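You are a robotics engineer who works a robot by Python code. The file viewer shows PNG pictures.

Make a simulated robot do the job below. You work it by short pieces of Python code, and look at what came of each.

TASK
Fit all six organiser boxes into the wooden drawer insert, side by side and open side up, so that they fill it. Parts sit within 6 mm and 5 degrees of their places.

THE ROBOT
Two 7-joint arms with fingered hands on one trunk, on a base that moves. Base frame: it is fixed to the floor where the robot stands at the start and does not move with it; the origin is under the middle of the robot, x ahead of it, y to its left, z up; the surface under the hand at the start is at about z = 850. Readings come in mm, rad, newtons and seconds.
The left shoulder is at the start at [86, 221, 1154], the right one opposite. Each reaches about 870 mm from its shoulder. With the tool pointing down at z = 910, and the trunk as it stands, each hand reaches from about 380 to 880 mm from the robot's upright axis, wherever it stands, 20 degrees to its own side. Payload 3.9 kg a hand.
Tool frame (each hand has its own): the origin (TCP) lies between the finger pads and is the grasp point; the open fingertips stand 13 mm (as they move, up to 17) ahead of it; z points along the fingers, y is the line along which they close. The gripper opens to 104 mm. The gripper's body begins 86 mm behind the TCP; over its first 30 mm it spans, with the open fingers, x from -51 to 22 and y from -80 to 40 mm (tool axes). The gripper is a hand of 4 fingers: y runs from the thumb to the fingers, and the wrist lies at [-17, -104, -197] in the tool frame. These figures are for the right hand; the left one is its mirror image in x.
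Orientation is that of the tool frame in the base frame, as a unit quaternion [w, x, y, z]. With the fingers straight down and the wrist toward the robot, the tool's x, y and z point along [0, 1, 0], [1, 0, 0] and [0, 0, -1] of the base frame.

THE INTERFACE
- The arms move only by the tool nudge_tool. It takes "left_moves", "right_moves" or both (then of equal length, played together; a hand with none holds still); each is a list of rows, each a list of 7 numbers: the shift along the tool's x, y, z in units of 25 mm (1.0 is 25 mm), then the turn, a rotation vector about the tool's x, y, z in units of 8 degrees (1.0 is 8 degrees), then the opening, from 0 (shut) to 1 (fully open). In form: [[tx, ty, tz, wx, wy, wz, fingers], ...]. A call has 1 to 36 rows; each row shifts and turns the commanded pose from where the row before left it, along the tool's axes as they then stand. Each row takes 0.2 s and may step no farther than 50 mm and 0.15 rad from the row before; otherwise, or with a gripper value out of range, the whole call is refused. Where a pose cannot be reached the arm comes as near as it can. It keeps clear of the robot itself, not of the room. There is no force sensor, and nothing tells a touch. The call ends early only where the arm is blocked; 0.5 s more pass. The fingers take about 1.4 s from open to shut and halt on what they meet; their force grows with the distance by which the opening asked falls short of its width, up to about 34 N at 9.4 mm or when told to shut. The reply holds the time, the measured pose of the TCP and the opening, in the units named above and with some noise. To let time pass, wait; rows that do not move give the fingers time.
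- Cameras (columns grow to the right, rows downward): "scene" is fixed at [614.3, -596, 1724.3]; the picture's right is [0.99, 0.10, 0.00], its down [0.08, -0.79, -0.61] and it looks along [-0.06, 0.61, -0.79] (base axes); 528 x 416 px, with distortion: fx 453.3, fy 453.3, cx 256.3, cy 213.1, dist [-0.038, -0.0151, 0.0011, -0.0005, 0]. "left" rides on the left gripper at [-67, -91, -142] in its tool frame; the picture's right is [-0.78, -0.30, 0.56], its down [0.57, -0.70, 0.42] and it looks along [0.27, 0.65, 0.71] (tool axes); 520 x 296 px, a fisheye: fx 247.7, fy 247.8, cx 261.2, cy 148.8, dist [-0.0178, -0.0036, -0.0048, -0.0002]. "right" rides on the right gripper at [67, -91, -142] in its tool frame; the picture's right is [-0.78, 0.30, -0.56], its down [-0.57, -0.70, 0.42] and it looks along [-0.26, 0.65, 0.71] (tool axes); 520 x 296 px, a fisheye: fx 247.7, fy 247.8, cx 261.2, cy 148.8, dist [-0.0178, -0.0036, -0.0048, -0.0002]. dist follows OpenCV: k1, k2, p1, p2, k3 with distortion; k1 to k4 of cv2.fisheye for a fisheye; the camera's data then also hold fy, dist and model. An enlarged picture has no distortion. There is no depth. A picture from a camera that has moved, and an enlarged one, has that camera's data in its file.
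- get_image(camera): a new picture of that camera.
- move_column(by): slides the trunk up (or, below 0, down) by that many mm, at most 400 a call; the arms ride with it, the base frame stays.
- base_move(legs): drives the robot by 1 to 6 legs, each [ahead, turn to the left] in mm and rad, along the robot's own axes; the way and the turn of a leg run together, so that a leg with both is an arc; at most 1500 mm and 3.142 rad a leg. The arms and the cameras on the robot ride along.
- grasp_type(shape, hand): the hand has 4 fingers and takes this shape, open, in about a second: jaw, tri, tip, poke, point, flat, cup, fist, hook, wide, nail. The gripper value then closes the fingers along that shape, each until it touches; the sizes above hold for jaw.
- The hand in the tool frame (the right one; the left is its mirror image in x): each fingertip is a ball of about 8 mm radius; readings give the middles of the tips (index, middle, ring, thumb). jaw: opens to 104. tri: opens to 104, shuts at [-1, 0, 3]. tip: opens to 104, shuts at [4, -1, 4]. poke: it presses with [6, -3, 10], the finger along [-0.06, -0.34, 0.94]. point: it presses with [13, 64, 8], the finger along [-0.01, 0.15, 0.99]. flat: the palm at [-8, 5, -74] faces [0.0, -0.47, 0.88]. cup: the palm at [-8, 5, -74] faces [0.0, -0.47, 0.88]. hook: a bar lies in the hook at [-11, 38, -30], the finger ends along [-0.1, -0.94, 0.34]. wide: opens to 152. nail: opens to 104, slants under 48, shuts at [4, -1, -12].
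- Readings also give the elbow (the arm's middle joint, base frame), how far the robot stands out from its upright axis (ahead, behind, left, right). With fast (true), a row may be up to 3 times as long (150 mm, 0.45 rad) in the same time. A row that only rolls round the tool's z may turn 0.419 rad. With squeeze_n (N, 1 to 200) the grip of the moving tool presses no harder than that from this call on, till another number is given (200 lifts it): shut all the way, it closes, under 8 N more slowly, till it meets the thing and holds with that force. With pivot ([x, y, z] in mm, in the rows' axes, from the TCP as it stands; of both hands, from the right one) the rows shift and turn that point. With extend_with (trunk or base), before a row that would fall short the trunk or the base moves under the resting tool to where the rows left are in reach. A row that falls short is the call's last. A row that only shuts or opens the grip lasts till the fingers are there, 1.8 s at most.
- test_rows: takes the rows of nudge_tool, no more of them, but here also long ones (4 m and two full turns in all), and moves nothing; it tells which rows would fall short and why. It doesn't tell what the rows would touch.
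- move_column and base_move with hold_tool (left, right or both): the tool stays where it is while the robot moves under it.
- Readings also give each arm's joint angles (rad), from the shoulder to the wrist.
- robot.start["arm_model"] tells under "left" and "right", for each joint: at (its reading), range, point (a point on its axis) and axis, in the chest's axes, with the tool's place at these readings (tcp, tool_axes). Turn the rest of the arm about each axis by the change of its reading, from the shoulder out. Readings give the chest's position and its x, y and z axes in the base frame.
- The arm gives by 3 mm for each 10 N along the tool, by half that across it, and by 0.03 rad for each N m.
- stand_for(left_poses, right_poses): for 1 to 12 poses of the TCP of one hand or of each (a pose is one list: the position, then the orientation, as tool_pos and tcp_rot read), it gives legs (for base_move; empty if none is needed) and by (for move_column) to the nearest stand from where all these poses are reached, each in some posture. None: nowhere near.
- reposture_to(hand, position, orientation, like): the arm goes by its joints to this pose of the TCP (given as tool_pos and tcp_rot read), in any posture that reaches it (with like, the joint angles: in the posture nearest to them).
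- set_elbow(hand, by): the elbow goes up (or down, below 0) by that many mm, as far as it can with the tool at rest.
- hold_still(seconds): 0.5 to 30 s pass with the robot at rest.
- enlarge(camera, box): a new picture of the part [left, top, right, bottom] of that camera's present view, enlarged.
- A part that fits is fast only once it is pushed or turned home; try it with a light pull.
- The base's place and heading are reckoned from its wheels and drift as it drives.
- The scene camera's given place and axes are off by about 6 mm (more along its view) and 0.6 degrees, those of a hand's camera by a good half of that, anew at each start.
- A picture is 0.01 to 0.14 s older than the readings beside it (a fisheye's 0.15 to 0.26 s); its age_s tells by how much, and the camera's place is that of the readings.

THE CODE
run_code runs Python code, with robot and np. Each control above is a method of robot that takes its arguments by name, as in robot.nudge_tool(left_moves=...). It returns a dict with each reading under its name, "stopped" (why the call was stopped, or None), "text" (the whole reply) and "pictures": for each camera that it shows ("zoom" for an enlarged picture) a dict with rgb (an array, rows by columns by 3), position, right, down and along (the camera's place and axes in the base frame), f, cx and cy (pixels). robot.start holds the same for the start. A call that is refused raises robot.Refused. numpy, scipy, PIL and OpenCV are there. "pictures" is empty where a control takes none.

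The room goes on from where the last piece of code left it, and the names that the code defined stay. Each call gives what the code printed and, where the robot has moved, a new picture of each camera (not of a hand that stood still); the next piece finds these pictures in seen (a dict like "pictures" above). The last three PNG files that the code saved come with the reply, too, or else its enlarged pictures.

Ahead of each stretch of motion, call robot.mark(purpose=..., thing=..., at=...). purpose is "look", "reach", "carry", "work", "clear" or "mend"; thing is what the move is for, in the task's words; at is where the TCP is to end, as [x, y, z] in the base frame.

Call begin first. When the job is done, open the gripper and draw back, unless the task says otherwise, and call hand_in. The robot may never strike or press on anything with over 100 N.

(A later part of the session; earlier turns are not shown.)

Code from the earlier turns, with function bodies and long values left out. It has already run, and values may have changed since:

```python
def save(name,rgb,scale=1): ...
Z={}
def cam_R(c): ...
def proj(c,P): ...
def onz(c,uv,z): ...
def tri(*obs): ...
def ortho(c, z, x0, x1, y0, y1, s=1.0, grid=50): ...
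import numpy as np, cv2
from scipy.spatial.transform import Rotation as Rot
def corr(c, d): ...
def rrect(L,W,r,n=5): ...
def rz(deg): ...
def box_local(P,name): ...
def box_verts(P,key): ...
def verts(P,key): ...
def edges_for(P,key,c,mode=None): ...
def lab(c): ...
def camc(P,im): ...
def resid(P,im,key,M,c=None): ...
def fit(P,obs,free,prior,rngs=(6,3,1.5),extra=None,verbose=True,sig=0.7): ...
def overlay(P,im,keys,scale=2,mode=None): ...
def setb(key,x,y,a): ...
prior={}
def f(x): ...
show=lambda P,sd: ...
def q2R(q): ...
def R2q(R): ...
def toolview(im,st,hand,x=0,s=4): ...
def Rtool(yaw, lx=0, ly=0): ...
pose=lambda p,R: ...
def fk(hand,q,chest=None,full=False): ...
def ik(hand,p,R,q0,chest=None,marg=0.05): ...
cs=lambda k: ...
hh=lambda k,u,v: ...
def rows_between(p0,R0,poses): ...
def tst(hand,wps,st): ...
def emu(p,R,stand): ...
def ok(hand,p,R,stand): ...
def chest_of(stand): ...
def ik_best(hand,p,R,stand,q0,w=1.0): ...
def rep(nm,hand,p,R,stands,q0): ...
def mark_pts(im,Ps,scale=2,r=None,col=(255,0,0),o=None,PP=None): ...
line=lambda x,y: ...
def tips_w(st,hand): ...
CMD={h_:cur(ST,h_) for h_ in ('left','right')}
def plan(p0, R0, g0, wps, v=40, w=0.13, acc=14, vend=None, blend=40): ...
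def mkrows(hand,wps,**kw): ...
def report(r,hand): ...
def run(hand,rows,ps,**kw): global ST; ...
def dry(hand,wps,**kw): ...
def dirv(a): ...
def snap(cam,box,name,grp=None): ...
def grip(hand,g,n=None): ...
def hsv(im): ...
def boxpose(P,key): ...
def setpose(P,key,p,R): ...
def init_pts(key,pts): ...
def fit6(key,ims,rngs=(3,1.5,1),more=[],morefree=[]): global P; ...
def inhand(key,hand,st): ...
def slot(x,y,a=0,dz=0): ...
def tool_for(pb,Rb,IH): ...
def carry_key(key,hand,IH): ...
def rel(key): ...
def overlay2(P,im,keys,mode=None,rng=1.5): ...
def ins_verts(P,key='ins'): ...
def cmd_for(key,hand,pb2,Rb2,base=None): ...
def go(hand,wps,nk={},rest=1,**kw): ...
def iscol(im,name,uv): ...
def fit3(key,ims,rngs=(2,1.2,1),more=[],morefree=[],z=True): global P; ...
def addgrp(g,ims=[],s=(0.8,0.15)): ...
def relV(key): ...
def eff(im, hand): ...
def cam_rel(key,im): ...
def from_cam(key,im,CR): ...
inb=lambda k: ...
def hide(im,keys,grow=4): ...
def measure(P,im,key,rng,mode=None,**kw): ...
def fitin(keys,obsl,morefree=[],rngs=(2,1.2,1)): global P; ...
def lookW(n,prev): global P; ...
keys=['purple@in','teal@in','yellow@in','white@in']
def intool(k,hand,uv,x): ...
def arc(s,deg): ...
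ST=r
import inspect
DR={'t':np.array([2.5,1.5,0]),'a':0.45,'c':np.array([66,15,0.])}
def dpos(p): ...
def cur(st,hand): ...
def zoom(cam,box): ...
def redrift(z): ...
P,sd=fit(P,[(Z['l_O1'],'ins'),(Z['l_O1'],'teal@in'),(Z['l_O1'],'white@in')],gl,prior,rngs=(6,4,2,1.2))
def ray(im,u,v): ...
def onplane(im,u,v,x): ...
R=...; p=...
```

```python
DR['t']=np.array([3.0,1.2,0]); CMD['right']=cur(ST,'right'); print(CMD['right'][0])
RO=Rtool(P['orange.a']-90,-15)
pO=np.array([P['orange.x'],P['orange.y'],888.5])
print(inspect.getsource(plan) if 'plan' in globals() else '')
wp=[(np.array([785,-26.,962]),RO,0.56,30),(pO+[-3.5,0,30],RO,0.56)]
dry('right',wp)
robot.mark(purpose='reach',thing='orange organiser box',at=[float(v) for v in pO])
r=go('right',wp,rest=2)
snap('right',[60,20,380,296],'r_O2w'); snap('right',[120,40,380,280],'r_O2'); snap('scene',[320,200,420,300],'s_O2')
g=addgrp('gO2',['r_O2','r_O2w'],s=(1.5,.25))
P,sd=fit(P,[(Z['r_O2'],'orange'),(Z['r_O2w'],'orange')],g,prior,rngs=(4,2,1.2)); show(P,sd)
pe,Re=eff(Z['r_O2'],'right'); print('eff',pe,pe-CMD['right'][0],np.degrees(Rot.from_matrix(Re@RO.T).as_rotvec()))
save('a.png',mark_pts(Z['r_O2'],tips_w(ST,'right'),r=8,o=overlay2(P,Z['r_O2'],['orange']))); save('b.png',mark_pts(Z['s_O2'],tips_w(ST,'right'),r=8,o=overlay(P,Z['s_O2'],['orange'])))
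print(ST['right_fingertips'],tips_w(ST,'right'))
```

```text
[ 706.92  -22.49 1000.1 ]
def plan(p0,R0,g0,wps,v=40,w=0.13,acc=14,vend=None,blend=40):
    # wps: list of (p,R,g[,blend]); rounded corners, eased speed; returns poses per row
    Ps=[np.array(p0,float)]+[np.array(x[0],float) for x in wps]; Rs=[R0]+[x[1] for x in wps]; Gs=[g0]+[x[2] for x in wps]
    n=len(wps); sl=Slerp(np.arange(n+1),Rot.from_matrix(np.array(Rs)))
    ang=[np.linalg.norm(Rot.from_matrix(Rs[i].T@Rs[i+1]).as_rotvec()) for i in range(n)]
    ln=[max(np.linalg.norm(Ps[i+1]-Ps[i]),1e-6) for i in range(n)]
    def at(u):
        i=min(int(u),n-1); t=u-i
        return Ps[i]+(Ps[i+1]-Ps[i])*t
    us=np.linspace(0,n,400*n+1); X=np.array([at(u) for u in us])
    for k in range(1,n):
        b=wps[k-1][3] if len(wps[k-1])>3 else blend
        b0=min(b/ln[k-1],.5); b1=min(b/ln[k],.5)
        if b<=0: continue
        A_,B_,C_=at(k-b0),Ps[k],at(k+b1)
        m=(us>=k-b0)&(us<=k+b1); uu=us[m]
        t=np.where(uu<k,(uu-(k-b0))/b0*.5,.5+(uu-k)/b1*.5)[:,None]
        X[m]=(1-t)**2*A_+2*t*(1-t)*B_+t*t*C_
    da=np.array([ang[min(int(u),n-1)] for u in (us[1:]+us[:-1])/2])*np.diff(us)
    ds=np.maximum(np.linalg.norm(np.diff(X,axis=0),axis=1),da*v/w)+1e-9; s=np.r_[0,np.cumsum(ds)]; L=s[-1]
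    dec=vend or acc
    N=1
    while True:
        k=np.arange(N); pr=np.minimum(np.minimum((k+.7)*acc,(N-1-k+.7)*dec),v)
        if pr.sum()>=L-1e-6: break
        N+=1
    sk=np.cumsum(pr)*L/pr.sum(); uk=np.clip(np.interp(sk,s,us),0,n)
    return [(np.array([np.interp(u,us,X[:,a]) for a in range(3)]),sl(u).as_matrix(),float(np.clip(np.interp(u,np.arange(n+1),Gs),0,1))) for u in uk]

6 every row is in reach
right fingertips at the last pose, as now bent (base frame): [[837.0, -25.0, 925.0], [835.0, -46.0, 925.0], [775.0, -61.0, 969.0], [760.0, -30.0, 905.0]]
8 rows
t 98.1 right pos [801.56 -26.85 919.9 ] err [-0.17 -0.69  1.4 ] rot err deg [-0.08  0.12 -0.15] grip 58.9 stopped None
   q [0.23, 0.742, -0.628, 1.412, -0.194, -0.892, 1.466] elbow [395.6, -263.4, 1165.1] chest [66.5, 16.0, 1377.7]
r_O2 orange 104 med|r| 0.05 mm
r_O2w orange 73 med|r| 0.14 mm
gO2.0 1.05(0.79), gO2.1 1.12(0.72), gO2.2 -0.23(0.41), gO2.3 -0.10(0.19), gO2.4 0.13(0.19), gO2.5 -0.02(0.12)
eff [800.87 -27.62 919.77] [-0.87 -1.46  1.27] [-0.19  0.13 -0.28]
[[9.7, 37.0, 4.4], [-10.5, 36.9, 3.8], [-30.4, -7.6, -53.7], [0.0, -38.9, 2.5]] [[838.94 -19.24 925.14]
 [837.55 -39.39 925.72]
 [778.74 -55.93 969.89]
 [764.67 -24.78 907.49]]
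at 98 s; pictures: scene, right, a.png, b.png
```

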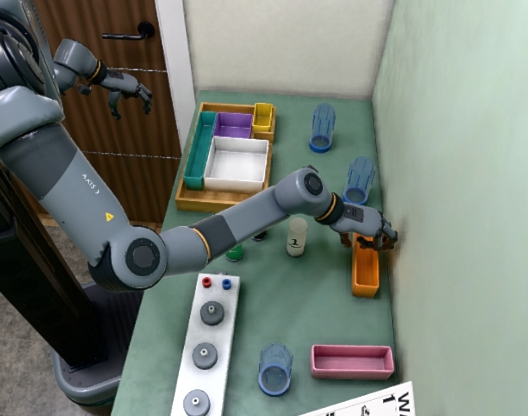

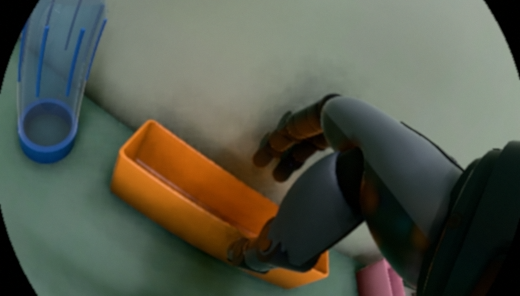

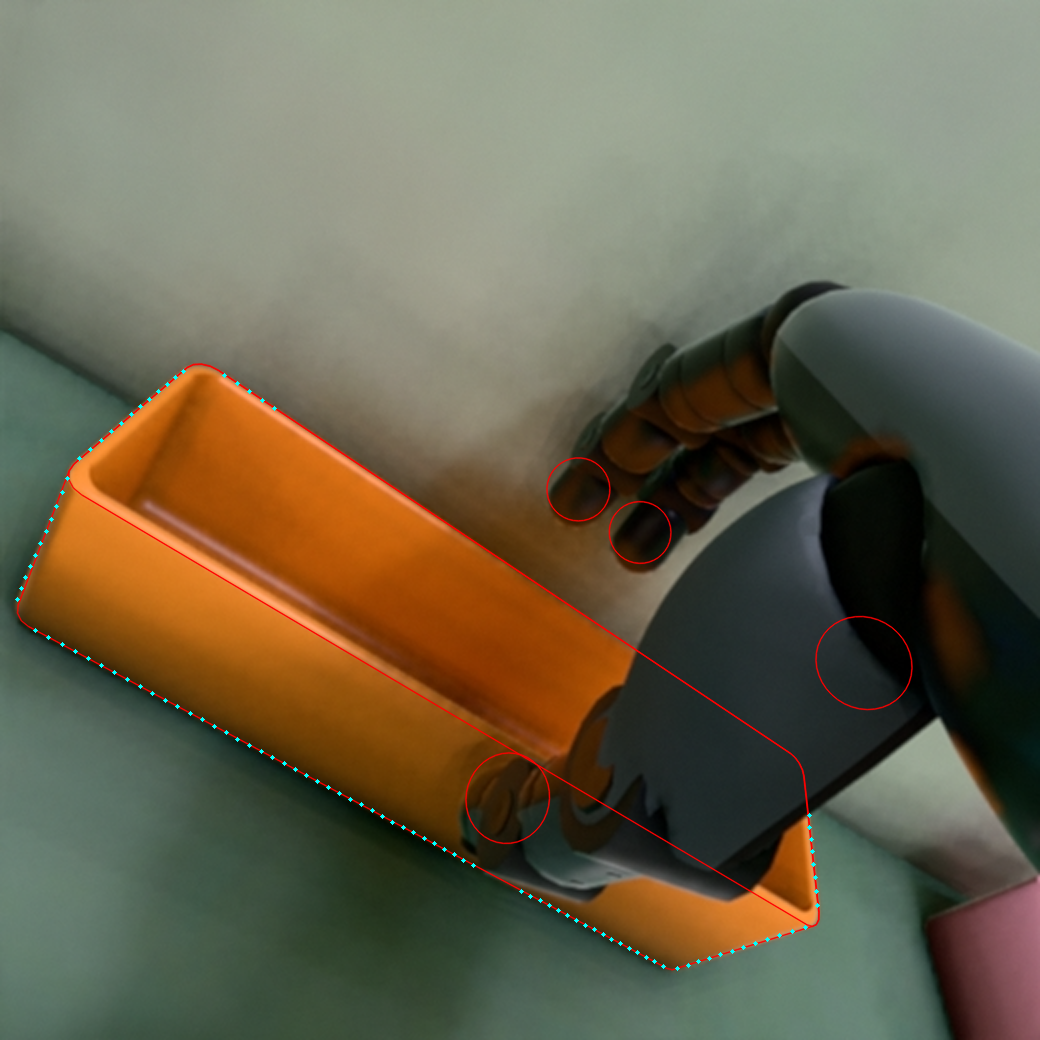

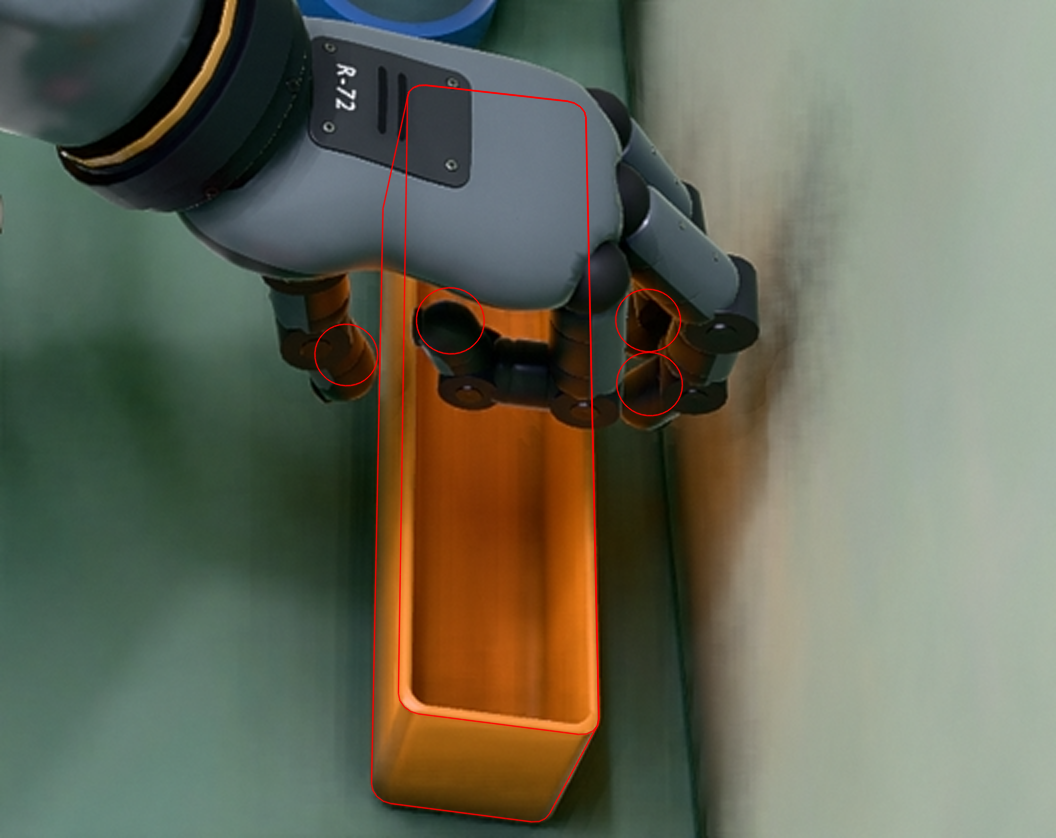

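```python
p,R=cur(Z['s_O1t']['st'],'right')
for nm,u,v,x in [('ringtip',328,412,-30.4),('DIP',360,507,-38),('DIP',360,507,-42),('PIP',530,530,-43),('PIP',530,530,-47)]:
    X=onplane(Z['s_O1t'],u,v,x); print(nm,X-p,R.T@(X-p))
snap('left',[330,0,450,60],'l_O2'); save('a.png',Z['l_O2']['rgb'],2)
```

```text
ringtip [-23.05 -29.26  47.62] [-30.4   -8.35 -51.59]
DIP [-16.24 -37.22  33.35] [-38.    -5.07 -35.94]
DIP [-16.79 -41.2   38.5 ] [-42.    -4.07 -41.  ]
PIP [ 10.59 -43.66  38.88] [-43.    22.56 -34.23]
PIP [  9.83 -47.63  44.03] [-47.    23.37 -39.36]
at 98 s; pictures: a.png
```

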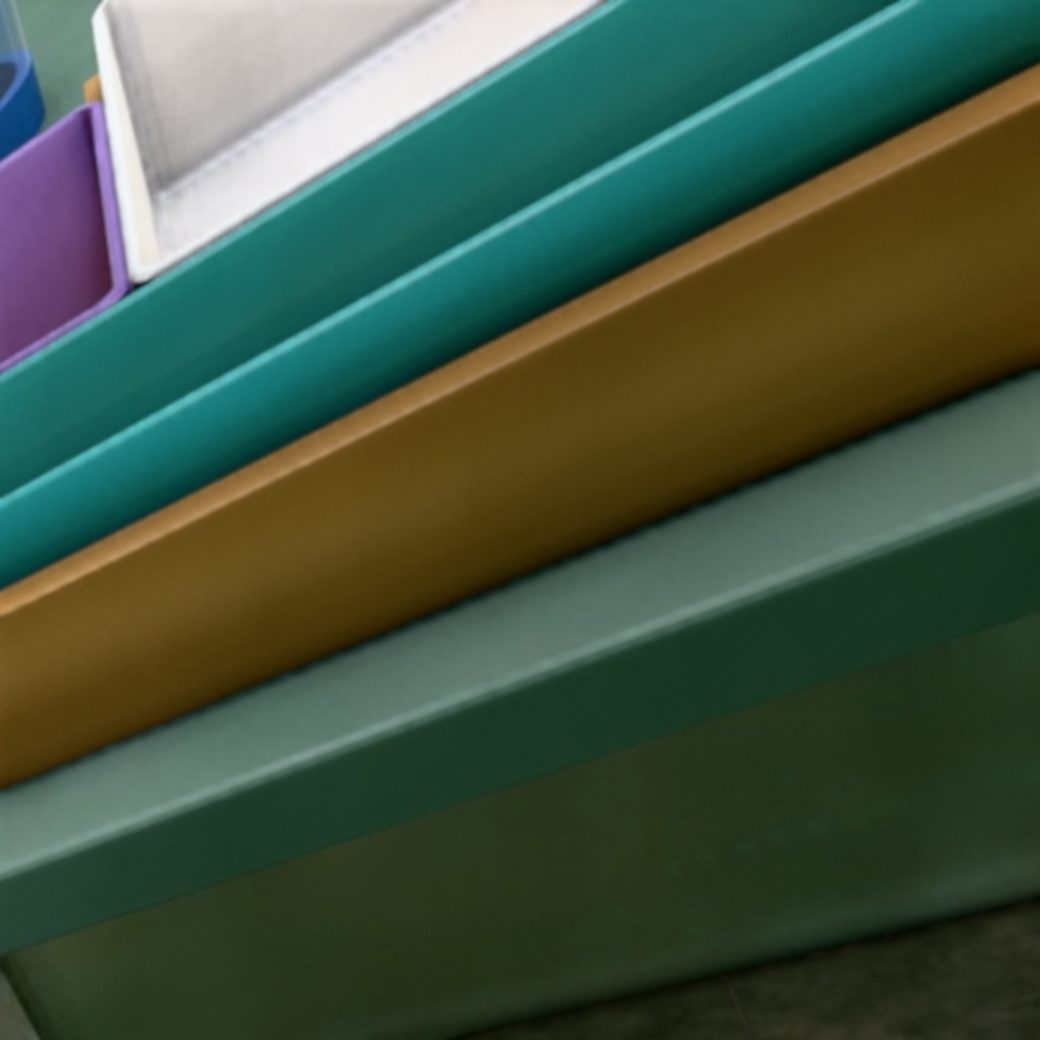

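```python
tgt=np.array([804.5,-25.3,887.6])
robot.mark(purpose='reach',thing='orange organiser box',at=[float(v) for v in tgt])
r=go('right',[(tgt+[0,0,19],RO,0.56,4),(tgt,RO,0.56)],v=9,acc=6,vend=4,rest=1)
snap('right',[120,40,380,280],'r_O3'); snap('scene',[320,200,420,300],'s_O3')
g=addgrp('gO3',['r_O3'],s=(1.5,.25))
P,sd=fit(P,[(Z['r_O3'],'orange')],g,prior,rngs=(4,2,1.2)); show(P,sd)
pe,Re=eff(Z['r_O3'],'right'); print('eff',pe,pe-CMD['right'][0],np.degrees(Rot.from_matrix(Re@RO.T).as_rotvec()))
save('a.png',mark_pts(Z['r_O3'],tips_w(ST,'right'),r=8,o=overlay2(P,Z['r_O3'],['orange']))); save('b.png',mark_pts(Z['s_O3'],tips_w(ST,'right'),r=8,o=overlay(P,Z['s_O3'],['orange'])))
print(ST['right_fingertips'],tips_w(ST,'right'))
```

```text
6 rows
t 99.4 right pos [805.25 -25.72 887.6 ] err [ 0.75 -0.42  0.  ] rot err deg [-0.08  0.12 -0.15] grip 58.9 stopped None
   q [0.253, 0.681, -0.648, 1.276, -0.258, -0.815, 1.515] elbow [394.6, -249.7, 1155.6] chest [66.4, 15.9, 1377.7]
r_O3 orange 120 med|r| 0.04 mm
gO3.0 2.27(0.71), gO3.1 -0.25(0.66), gO3.2 -2.17(0.34), gO3.3 -0.06(0.19), gO3.4 0.28(0.19), gO3.5 0.04(0.11)
eff [804.99 -26.85 890.05] [ 0.49 -1.55  2.45] [-0.22  0.   -0.37]
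[[9.7, 37.0, 4.4], [-10.5, 36.9, 3.8], [-30.4, -7.6, -53.7], [0.0, -38.9, 2.5]] [[842.63 -18.11 892.84]
 [841.24 -38.26 893.42]
 [782.43 -54.8  937.59]
 [768.36 -23.65 875.19]]
at 99 s; pictures: scene, right, a.png, b.png
```

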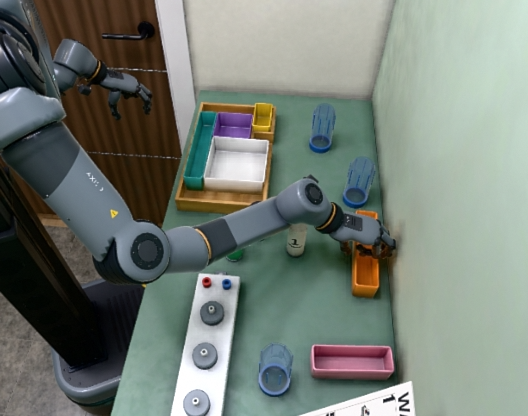

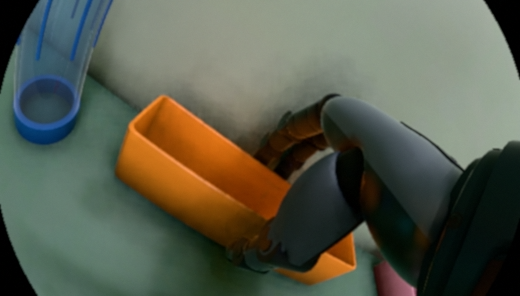

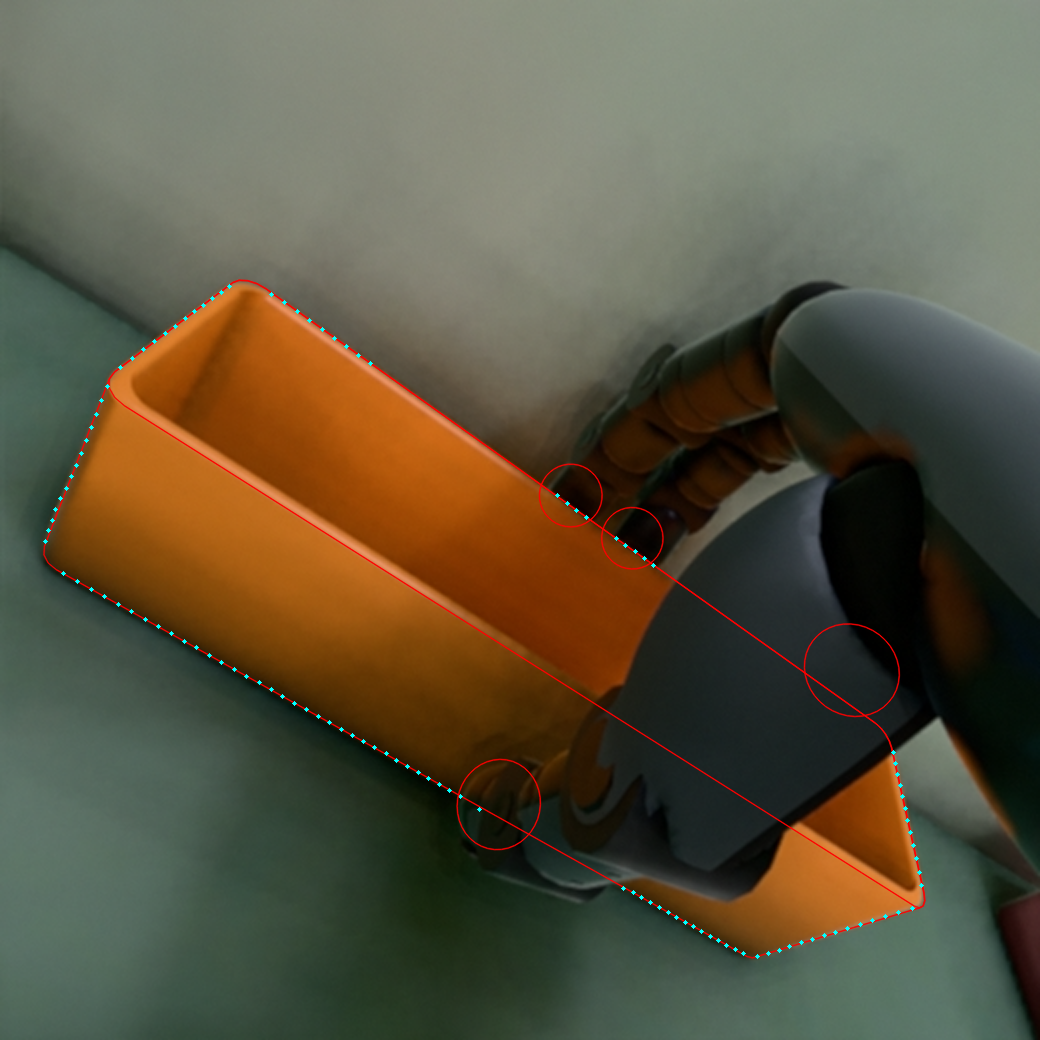

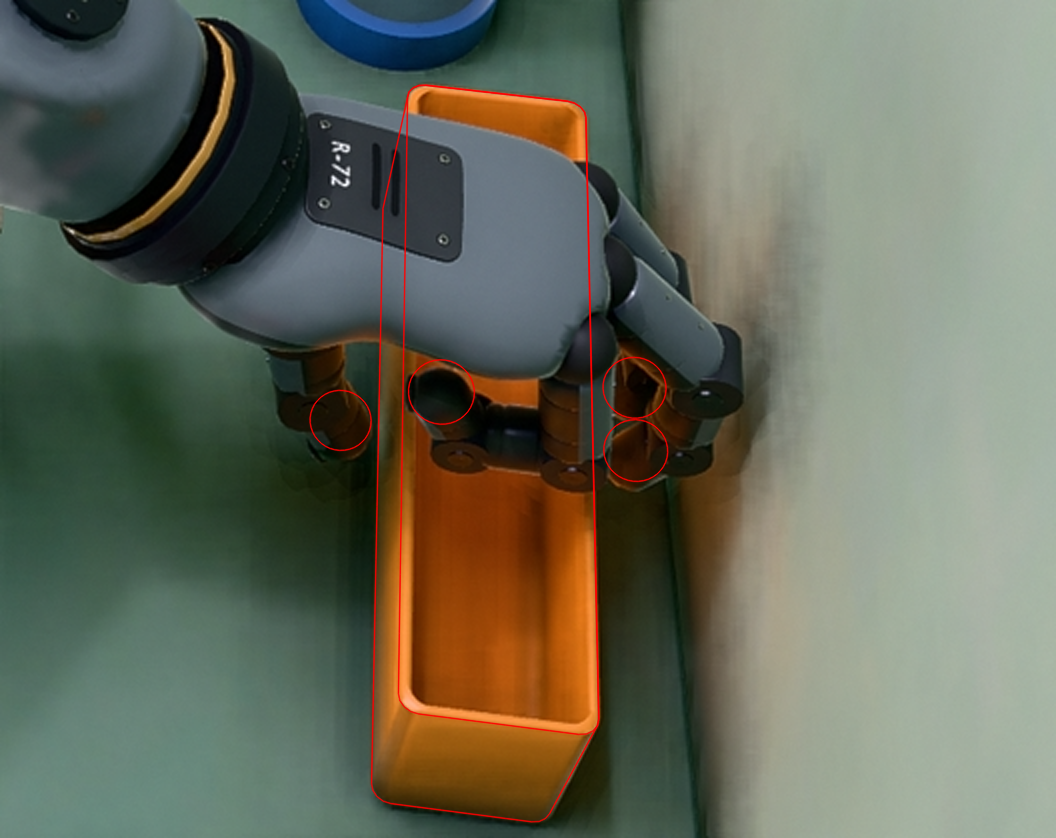

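```python
r=grip('right',0,12)
snap('right',[120,40,380,280],'r_O4'); snap('scene',[320,200,420,300],'s_O4')
addgrp('gO4',['r_O4'],s=(1.5,.25))
key='orange@h1'
setpose(P,key,*boxpose(P,'orange'))
P,sd=fit(P,[(Z['s_O4'],key)],[key+'.'+k for k in ('x','y','a')],prior,rngs=(3,1.5,1)); show(P,sd)
fit6(key,['r_O4','s_O4'],morefree=['gO4.%d'%i for i in range(6)])
IH=inhand(key,'right',ST); print(IH[0],IH[1].round(3))
save('a.png',overlay2(P,Z['r_O4'],[key])); save('b.png',overlay2(P,Z['s_O4'],[key]))
```

```text
t 100.9 right pos [805.36 -26.12 888.  ] err [ 0.86 -0.82  0.4 ] rot err deg [-0.08  0.12 -0.15] grip 42.9 stopped None
   q [0.253, 0.681, -0.646, 1.278, -0.258, -0.815, 1.513] elbow [394.6, -249.7, 1155.6] chest [66.3, 16.0, 1377.7]
[[9.7, 28.7, 4.0], [-10.8, 29.3, 4.3], [-29.8, -7.0, -59.7], [-0.1, -31.5, 2.9]]
s_O4 orange@h1 82 med|r| 0.19 mm
orange@h1.x 804.43(0.20), orange@h1.y -26.21(0.30), orange@h1.a 86.69(0.19)
r_O4 orange@h1 128 med|r| 0.06 mm
s_O4 orange@h1 83 med|r| 0.08 mm
orange@h1.x 804.72(0.32), orange@h1.y -25.89(0.91), orange@h1.z 847.85(1.29), orange@h1.a 86.68(0.15), orange@h1.rx -0.52(0.37), orange@h1.ry -0.15(0.28), gO4.0 0.31(1.22), gO4.1 1.29(0.70), gO4.2 -0.50(0.74), gO4.3 -0.07(0.20), gO4.4 -0.01(0.23), gO4.5 0.05(0.19)
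[  0.25 -10.94  38.64] [[ 1.    0.   -0.  ]
 [ 0.   -0.97  0.25]
 [-0.   -0.25 -0.97]]
at 101 s; pictures: scene, right, a.png, b.png
```

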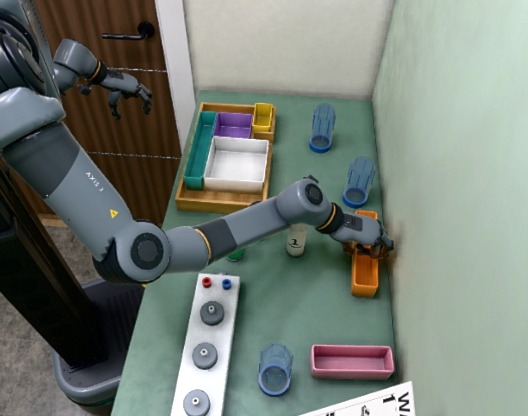

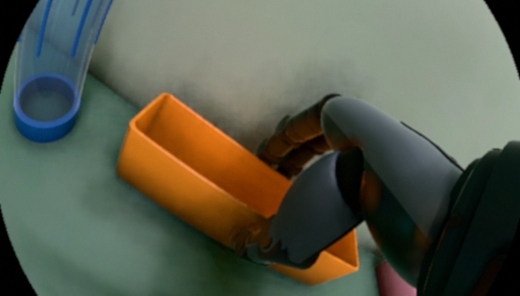

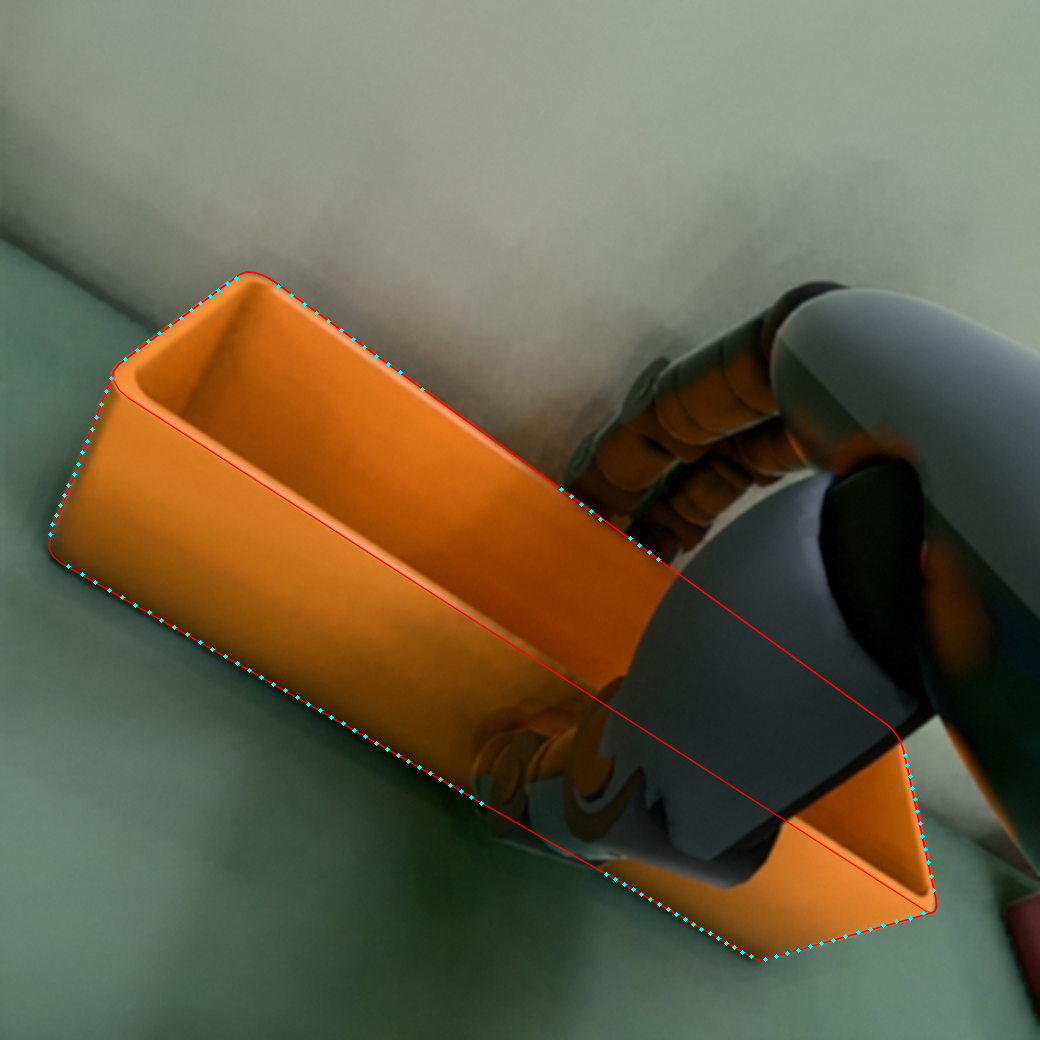

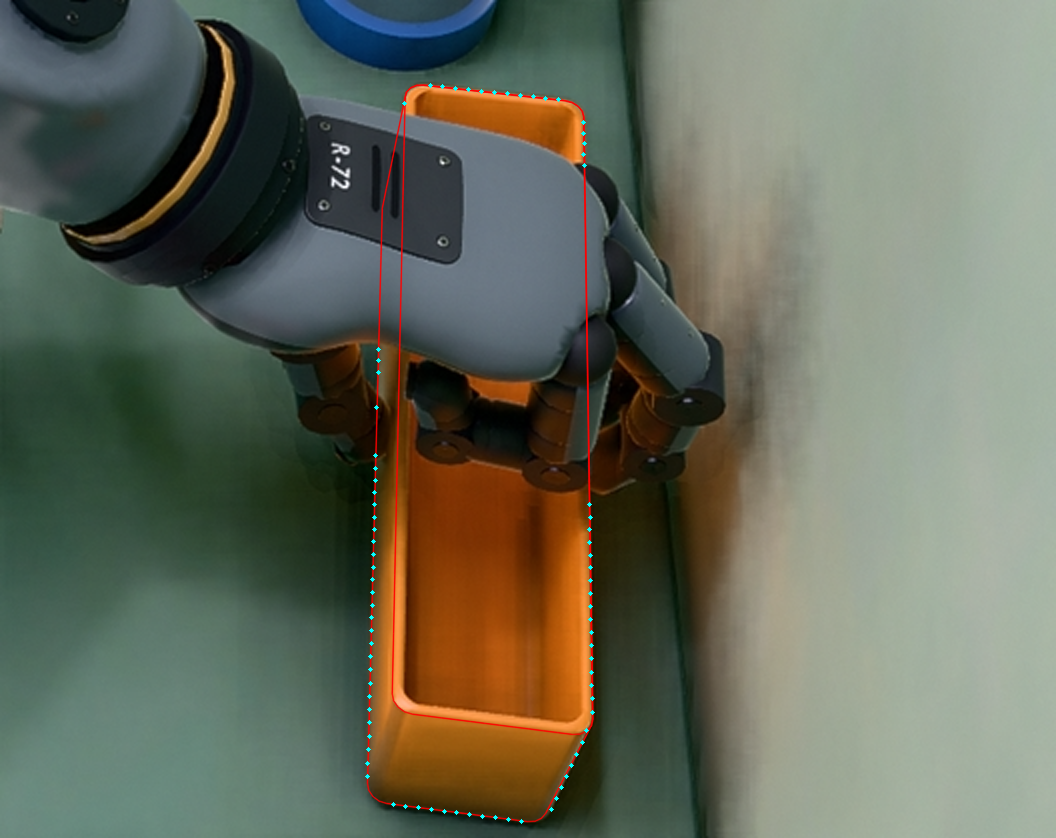

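```python
CR=cam_rel(key,'r_O4')
pt,Rt=tool_for(*slot(0,-150.6,180,61),IH)
def yawof(R): return np.degrees(np.arctan2(R[1,1],R[0,1]))
print(pt,'tool yaw',yawof(Rt),'z axis',Rt[:,2])
OB=[((652,-15),18.5,947),((564,22),18.5,947),((513,-42),18.5,947),((707,337),31,972),((794,149),31,972),((624,-317),31,972)]
def boxcloud(key):
    V=verts(P,key); pb,Rb=boxpose(P,key); L=(V-pb)@Rb; lo,hi=L.min(0),L.max(0)
    g=np.stack(np.meshgrid(np.linspace(lo[0],hi[0],21),np.linspace(lo[1],hi[1],6),[lo[2],hi[2]]),-1).reshape(-1,3); return g
HAND=np.array([[x,y,z] for x in(-51,-12,25) for y,z in((-45,12),(45,12),(-69,-60),(65,-32),(-80,-90),(40,-110))]+[[67+a,-91+b,-142+c] for a in(-22,22) for b in(-22,22) for c in(-22,22)],float)
def clear(ps,key=None,IH=None):
    for p,R,g in ps:
        out=[]
        for X in ([ (boxcloud(key)@IH[1].T+IH[0])@R.T+p ] if key else [])+[HAND@R.T+p]:
            d=[np.hypot(np.maximum(np.hypot(X[:,0]-c[0],X[:,1]-c[1])-r,0),np.maximum(X[:,2]-h,0)).min() for c,r,h in OB]
            out+= ['obs %4.0f(%d) wall %4.0f zmin %4.0f'%(min(d),np.argmin(d),860-X[:,0].max(),X[:,2].min())]
        print(p.round(0),'%4.0f'%yawof(R),' | '.join(out))
p0=CMD['right'][0]
wp=[(p0+[-4,0,35],RO,0,15),(np.array([765,-26,1012.]),RO,0,50),(np.array([615,80,1022.]),Rtool(50,-15),0,70),(pt+[0,0,45],Rt,0,35),(pt,Rt,0)]
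rows,ps=mkrows('right',wp,v=36,acc=9,vend=6); clear(ps,key,IH); dry('right',wp,v=36,acc=9,vend=6)
```

```text
[467.52 107.41 953.95] tool yaw 89.91172482715886 z axis [ 0.    0.25 -0.97]
[804. -25. 894.]   -3 obs   43(4) wall   27 zmin  854 | obs   37(0) wall    0 zmin  871
[802. -25. 909.]   -3 obs   43(4) wall   29 zmin  869 | obs   44(0) wall    2 zmin  886
[797. -25. 932.]   -3 obs   43(4) wall   34 zmin  892 | obs   52(0) wall    8 zmin  909
[785. -26. 963.]   -3 obs   44(4) wall   46 zmin  923 | obs   66(0) wall   20 zmin  939
[768. -22. 993.]   -3 obs   42(4) wall   63 zmin  954 | obs   62(0) wall   37 zmin  970
[ 749.  -13. 1008.]    2 obs   35(4) wall   85 zmin  969 | obs   55(0) wall   55 zmin  985
[ 730.   -1. 1014.]    9 obs   43(4) wall   91 zmin  974 | obs   49(0) wall   68 zmin  991
[ 710.   13. 1016.]   16 obs   35(0) wall   99 zmin  976 | obs   46(0) wall   84 zmin  992
[ 689.   28. 1017.]   24 obs   32(0) wall  109 zmin  977 | obs   47(0) wall  101 zmin  994
[ 668.   42. 1018.]   31 obs   32(0) wall  120 zmin  979 | obs   48(0) wall  119 zmin  995
[ 647.   56. 1019.]   39 obs   33(0) wall  133 zmin  979 | obs   49(0) wall  139 zmin  996
[ 625.   67. 1019.]   46 obs   32(0) wall  147 zmin  979 | obs   49(0) wall  161 zmin  996
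[ 601.   78. 1018.]   53 obs   31(0) wall  165 zmin  978 | obs   48(1) wall  185 zmin  994
[ 575.   86. 1015.]   61 obs   31(0) wall  187 zmin  976 | obs   45(1) wall  213 zmin  992
[ 549.   92. 1012.]   68 obs   30(1) wall  211 zmin  972 | obs   42(1) wall  244 zmin  988
[ 521.   97. 1007.]   75 obs   28(1) wall  237 zmin  968 | obs   38(1) wall  276 zmin  984
[ 496.  102. 1003.]   82 obs   31(1) wall  263 zmin  964 | obs   40(1) wall  306 zmin  980
[480. 105. 997.]   88 obs   38(1) wall  280 zmin  958 | obs   45(1) wall  328 zmin  974
[469. 107. 984.]   90 obs   41(1) wall  292 zmin  945 | obs   47(1) wall  340 zmin  961
[468. 107. 968.]   90 obs   41(1) wall  293 zmin  929 | obs   45(1) wall  341 zmin  945
[468. 107. 958.]   90 obs   41(1) wall  293 zmin  919 | obs   45(1) wall  341 zmin  935
[468. 107. 954.]   90 obs   41(1) wall  293 zmin  915 | obs   45(1) wall  341 zmin  931
22 every row is in reach
right fingertips at the last pose, as now bent (base frame): [[457.0, 134.0, 957.0], [477.0, 133.0, 958.0], [495.0, 82.0, 1011.0], [465.0, 74.0, 943.0]]
at 101 s; pictures: scene
```

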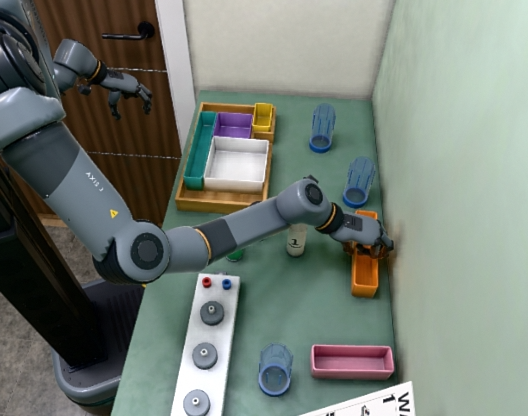

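```python
robot.mark(purpose='carry',thing='orange organiser box',at=[float(v) for v in tool_for(*slot(0,-150.6,180,17.5),IH)[0]])
r=go('right',wp,v=36,acc=9,vend=6,rest=2)
snap('right',[120,20,380,280],'r_O5'); snap('right',[0,0,290,296],'r_O5w'); snap('scene',[165,105,295,225],'s_O5'); snap('left',[330,0,520,110],'l_O5')
key='orange@h2'; carry_key(key,'right',IH); print(rel(key))
save('a.png',overlay(P,Z['r_O5w'],[key,'ins','teal@in','white@in'])); save('b.png',overlay(P,Z['s_O5'],[key,'ins']+keys)); save('c.png',overlay(P,Z['l_O5'],[key,'ins','teal@in']))
```

```text
24 rows
t 105.9 right pos [468.29 107.74 952.9 ] err [ 0.77  0.33 -1.05] rot err deg [-0.   -0.14 -0.03] grip 42.8 stopped None
   q [0.339, 1.29, -1.251, 2.183, 0.379, -0.182, 0.401] elbow [421.4, -347.2, 1282.1] chest [66.2, 17.3, 1378.0]
[   0.87 -150.26   59.95  179.97    0.      0.14]
at 106 s; pictures: scene, right, a.png, b.png, c.png
```

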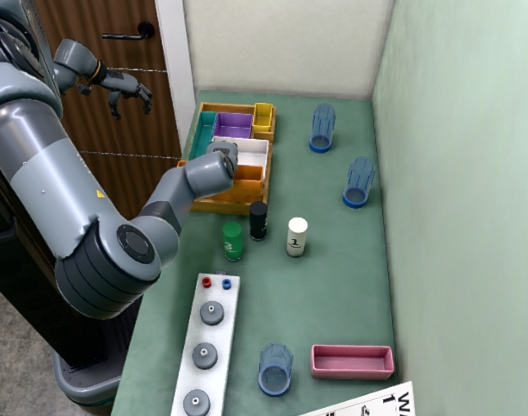

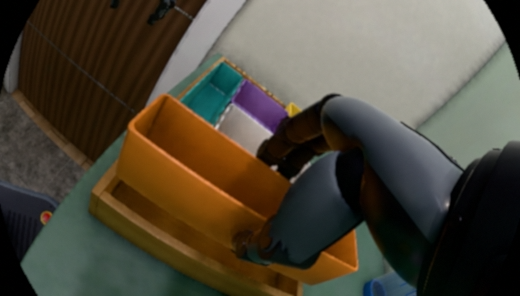

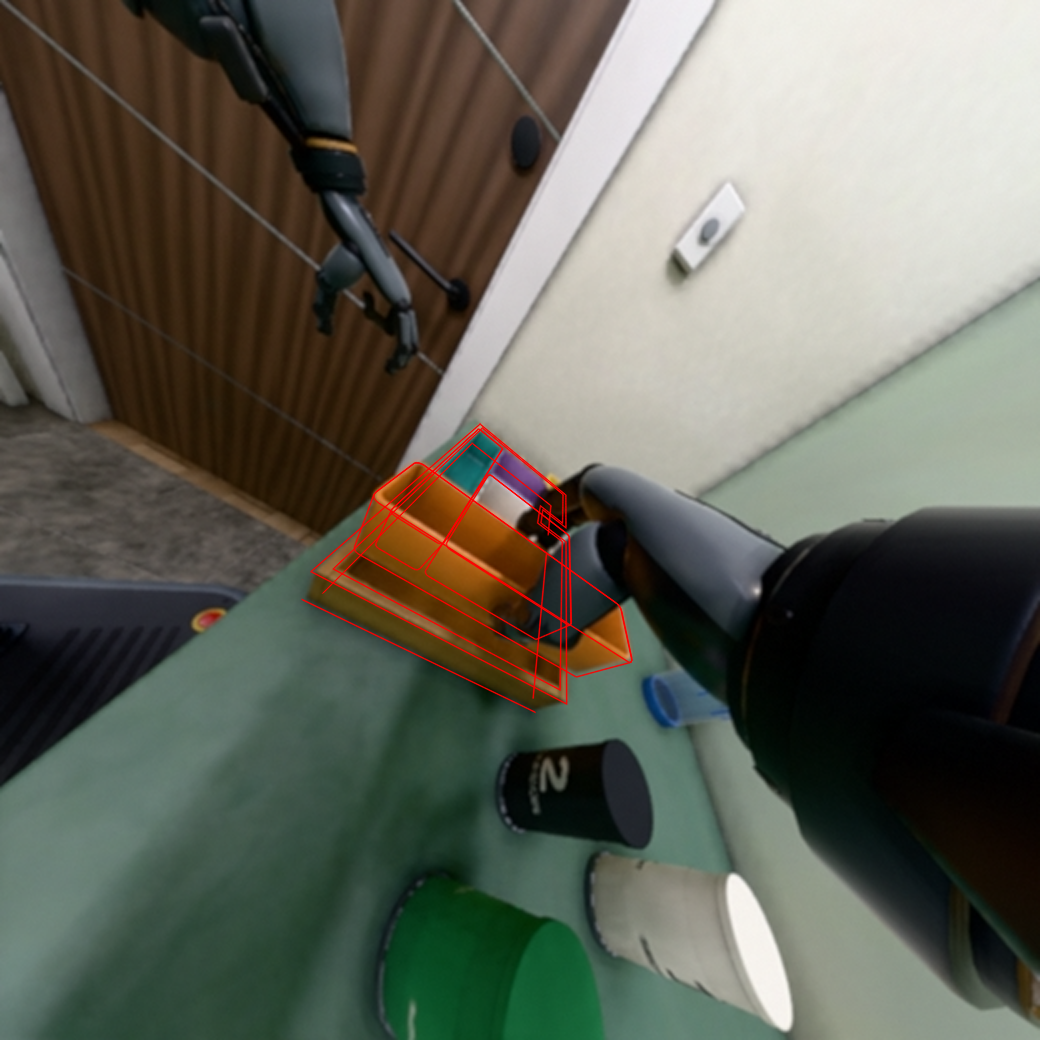

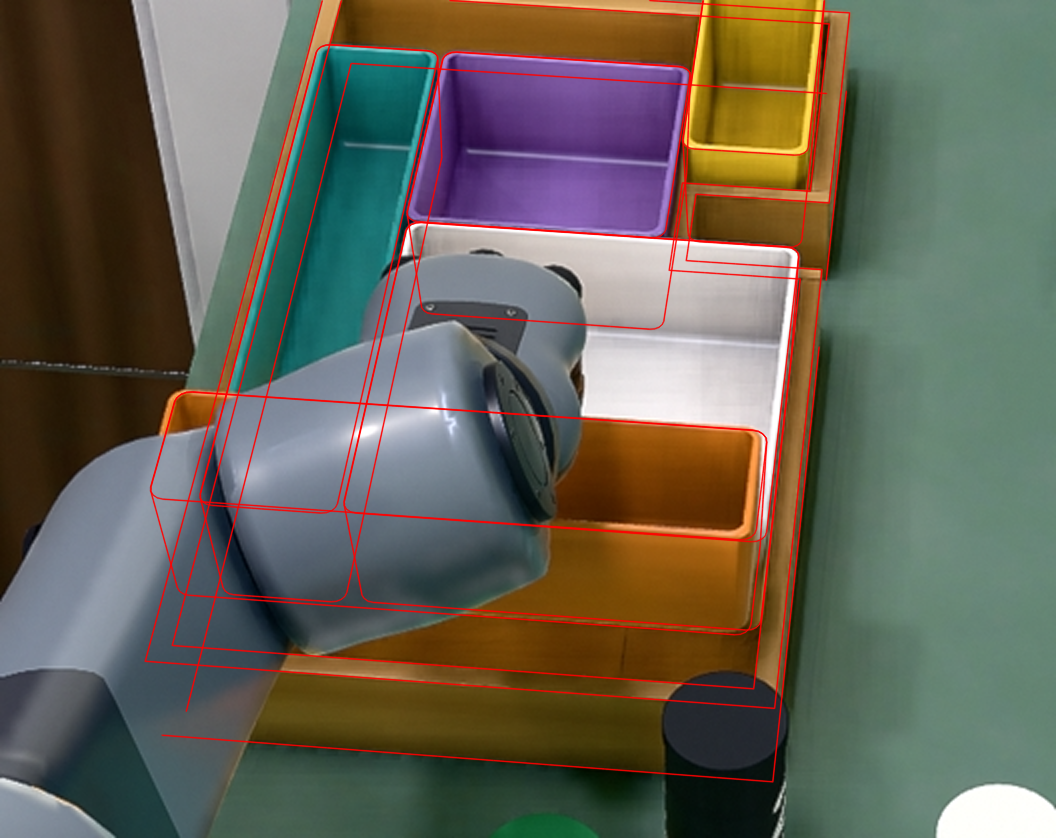

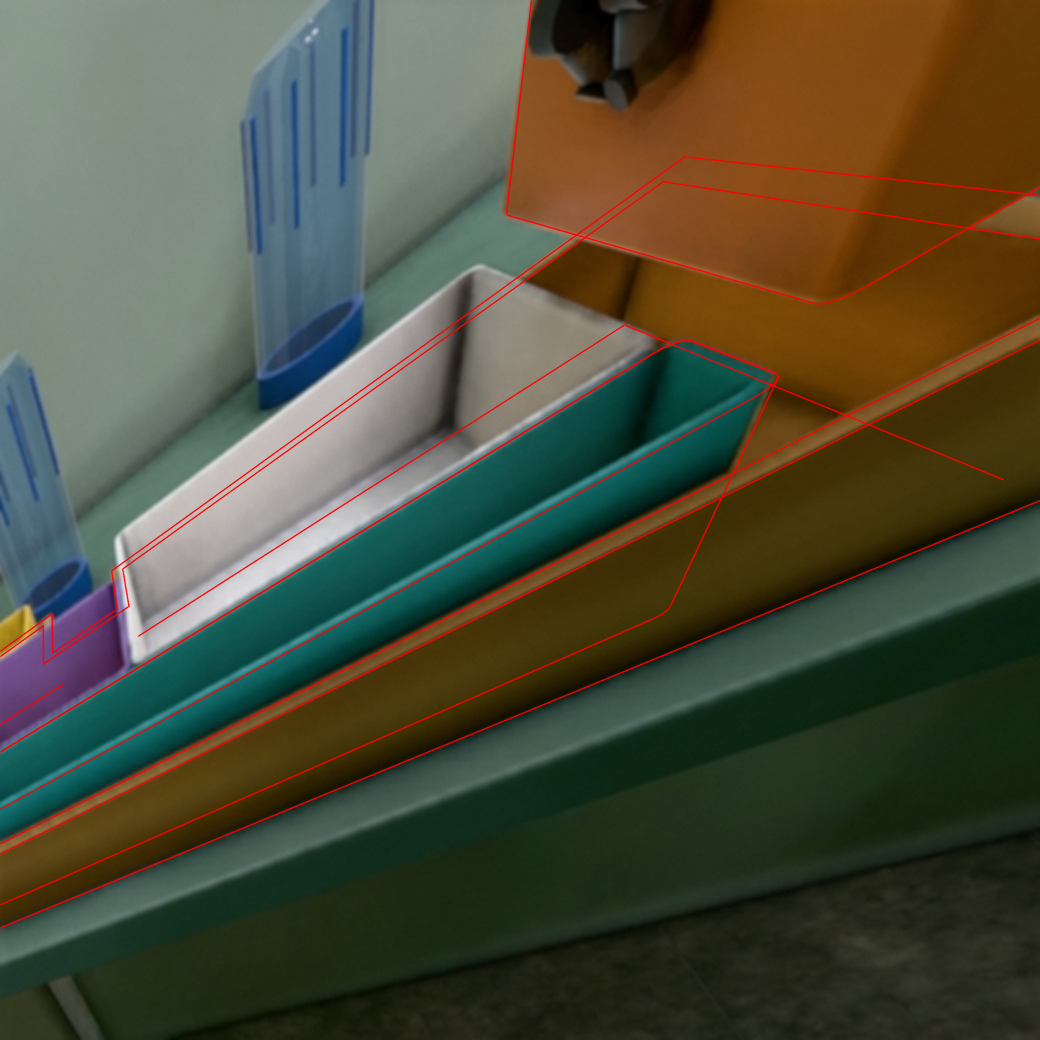

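```python
def lookO(n,key,CR,nb=['teal@in','white@in'],lbox=[330,0,520,110],sbox=[165,105,295,225],tag='O',useleft=True):
    global P
    a,b,s_,l='r_%s%d'%(tag,n),'r_%s%dw'%(tag,n),'s_%s%d'%(tag,n),'l_%s%d'%(tag,n)
    snap('right',[120,40,380,280],a); snap('right',[80,40,340,296],b); snap('scene',sbox,s_); snap('left',lbox,l); snap('left',[220,0,500,110],l+'w')
    gw=addgrp('g%s%d'%(tag,n),[a,b],s=(2,.3)); gl=addgrp('gl%s%d'%(tag,n),[l,l+'w'],s=(1.5,.25))
    from_cam(key,a,CR)
    for k in (a,b,l,l+'w'): hide(Z[k],[key])
    P,sd=fit(P,[(Z[a],'ins'),(Z[b],'ins'),(Z[l],'ins'),(Z[l+'w'],'ins'),(Z[l],'teal@in'),(Z[l+'w'],'teal@in')],gw+gl,prior,rngs=(4,2,1.2)); show(P,sd)
    from_cam(key,a,CR); print('carried',rel(key))
    fit6(key,[a,b,s_]+([l] if useleft else []),rngs=(2,1.2,1)); print(rel(key))
    save('a.png',overlay2(P,Z[b],[key,'ins'])); save('b.png',overlay2(P,Z[l],[key,'ins'])); save('c.png',overlay2(P,Z[s_],[key]))
    return cam_rel(key,a)
CR2=lookO(5,'orange@h2',CR)
```

```text
r_O5 ins 258 med|r| 0.10 mm
r_O5w ins 259 med|r| 0.13 mm
l_O5 ins 200 med|r| 0.22 mm
l_O5w ins 282 med|r| 0.35 mm
l_O5 teal@in 69 med|r| 0.30 mm
l_O5w teal@in 74 med|r| 0.40 mm
gO5.0 -0.41(0.77), gO5.1 -0.37(0.44), gO5.2 -2.15(0.29), gO5.3 -0.08(0.07), gO5.4 -0.09(0.13), gO5.5 0.01(0.09), glO5.0 0.47(0.99), glO5.1 -0.24(0.52), glO5.2 -0.46(0.53), glO5.3 -0.15(0.08), glO5.4 0.03(0.10), glO5.5 0.10(0.11)
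carried [  -0.52 -150.35   61.6   179.96    0.2     0.  ]
r_O5 orange@h2 65 med|r| 0.06 mm
r_O5w orange@h2 42 med|r| 0.06 mm
s_O5 orange@h2 26 med|r| 0.18 mm
l_O5 orange@h2 14 med|r| 0.21 mm
orange@h2.x 466.93(0.17), orange@h2.y 106.83(0.82), orange@h2.z 913.92(0.51), orange@h2.a 180.04(0.53), orange@h2.rx -0.51(0.73), orange@h2.ry -0.03(0.44)
[  -0.51 -150.17   61.11 -179.72   -0.51   -0.03]
at 106 s; pictures: a.png, b.png, c.png
```

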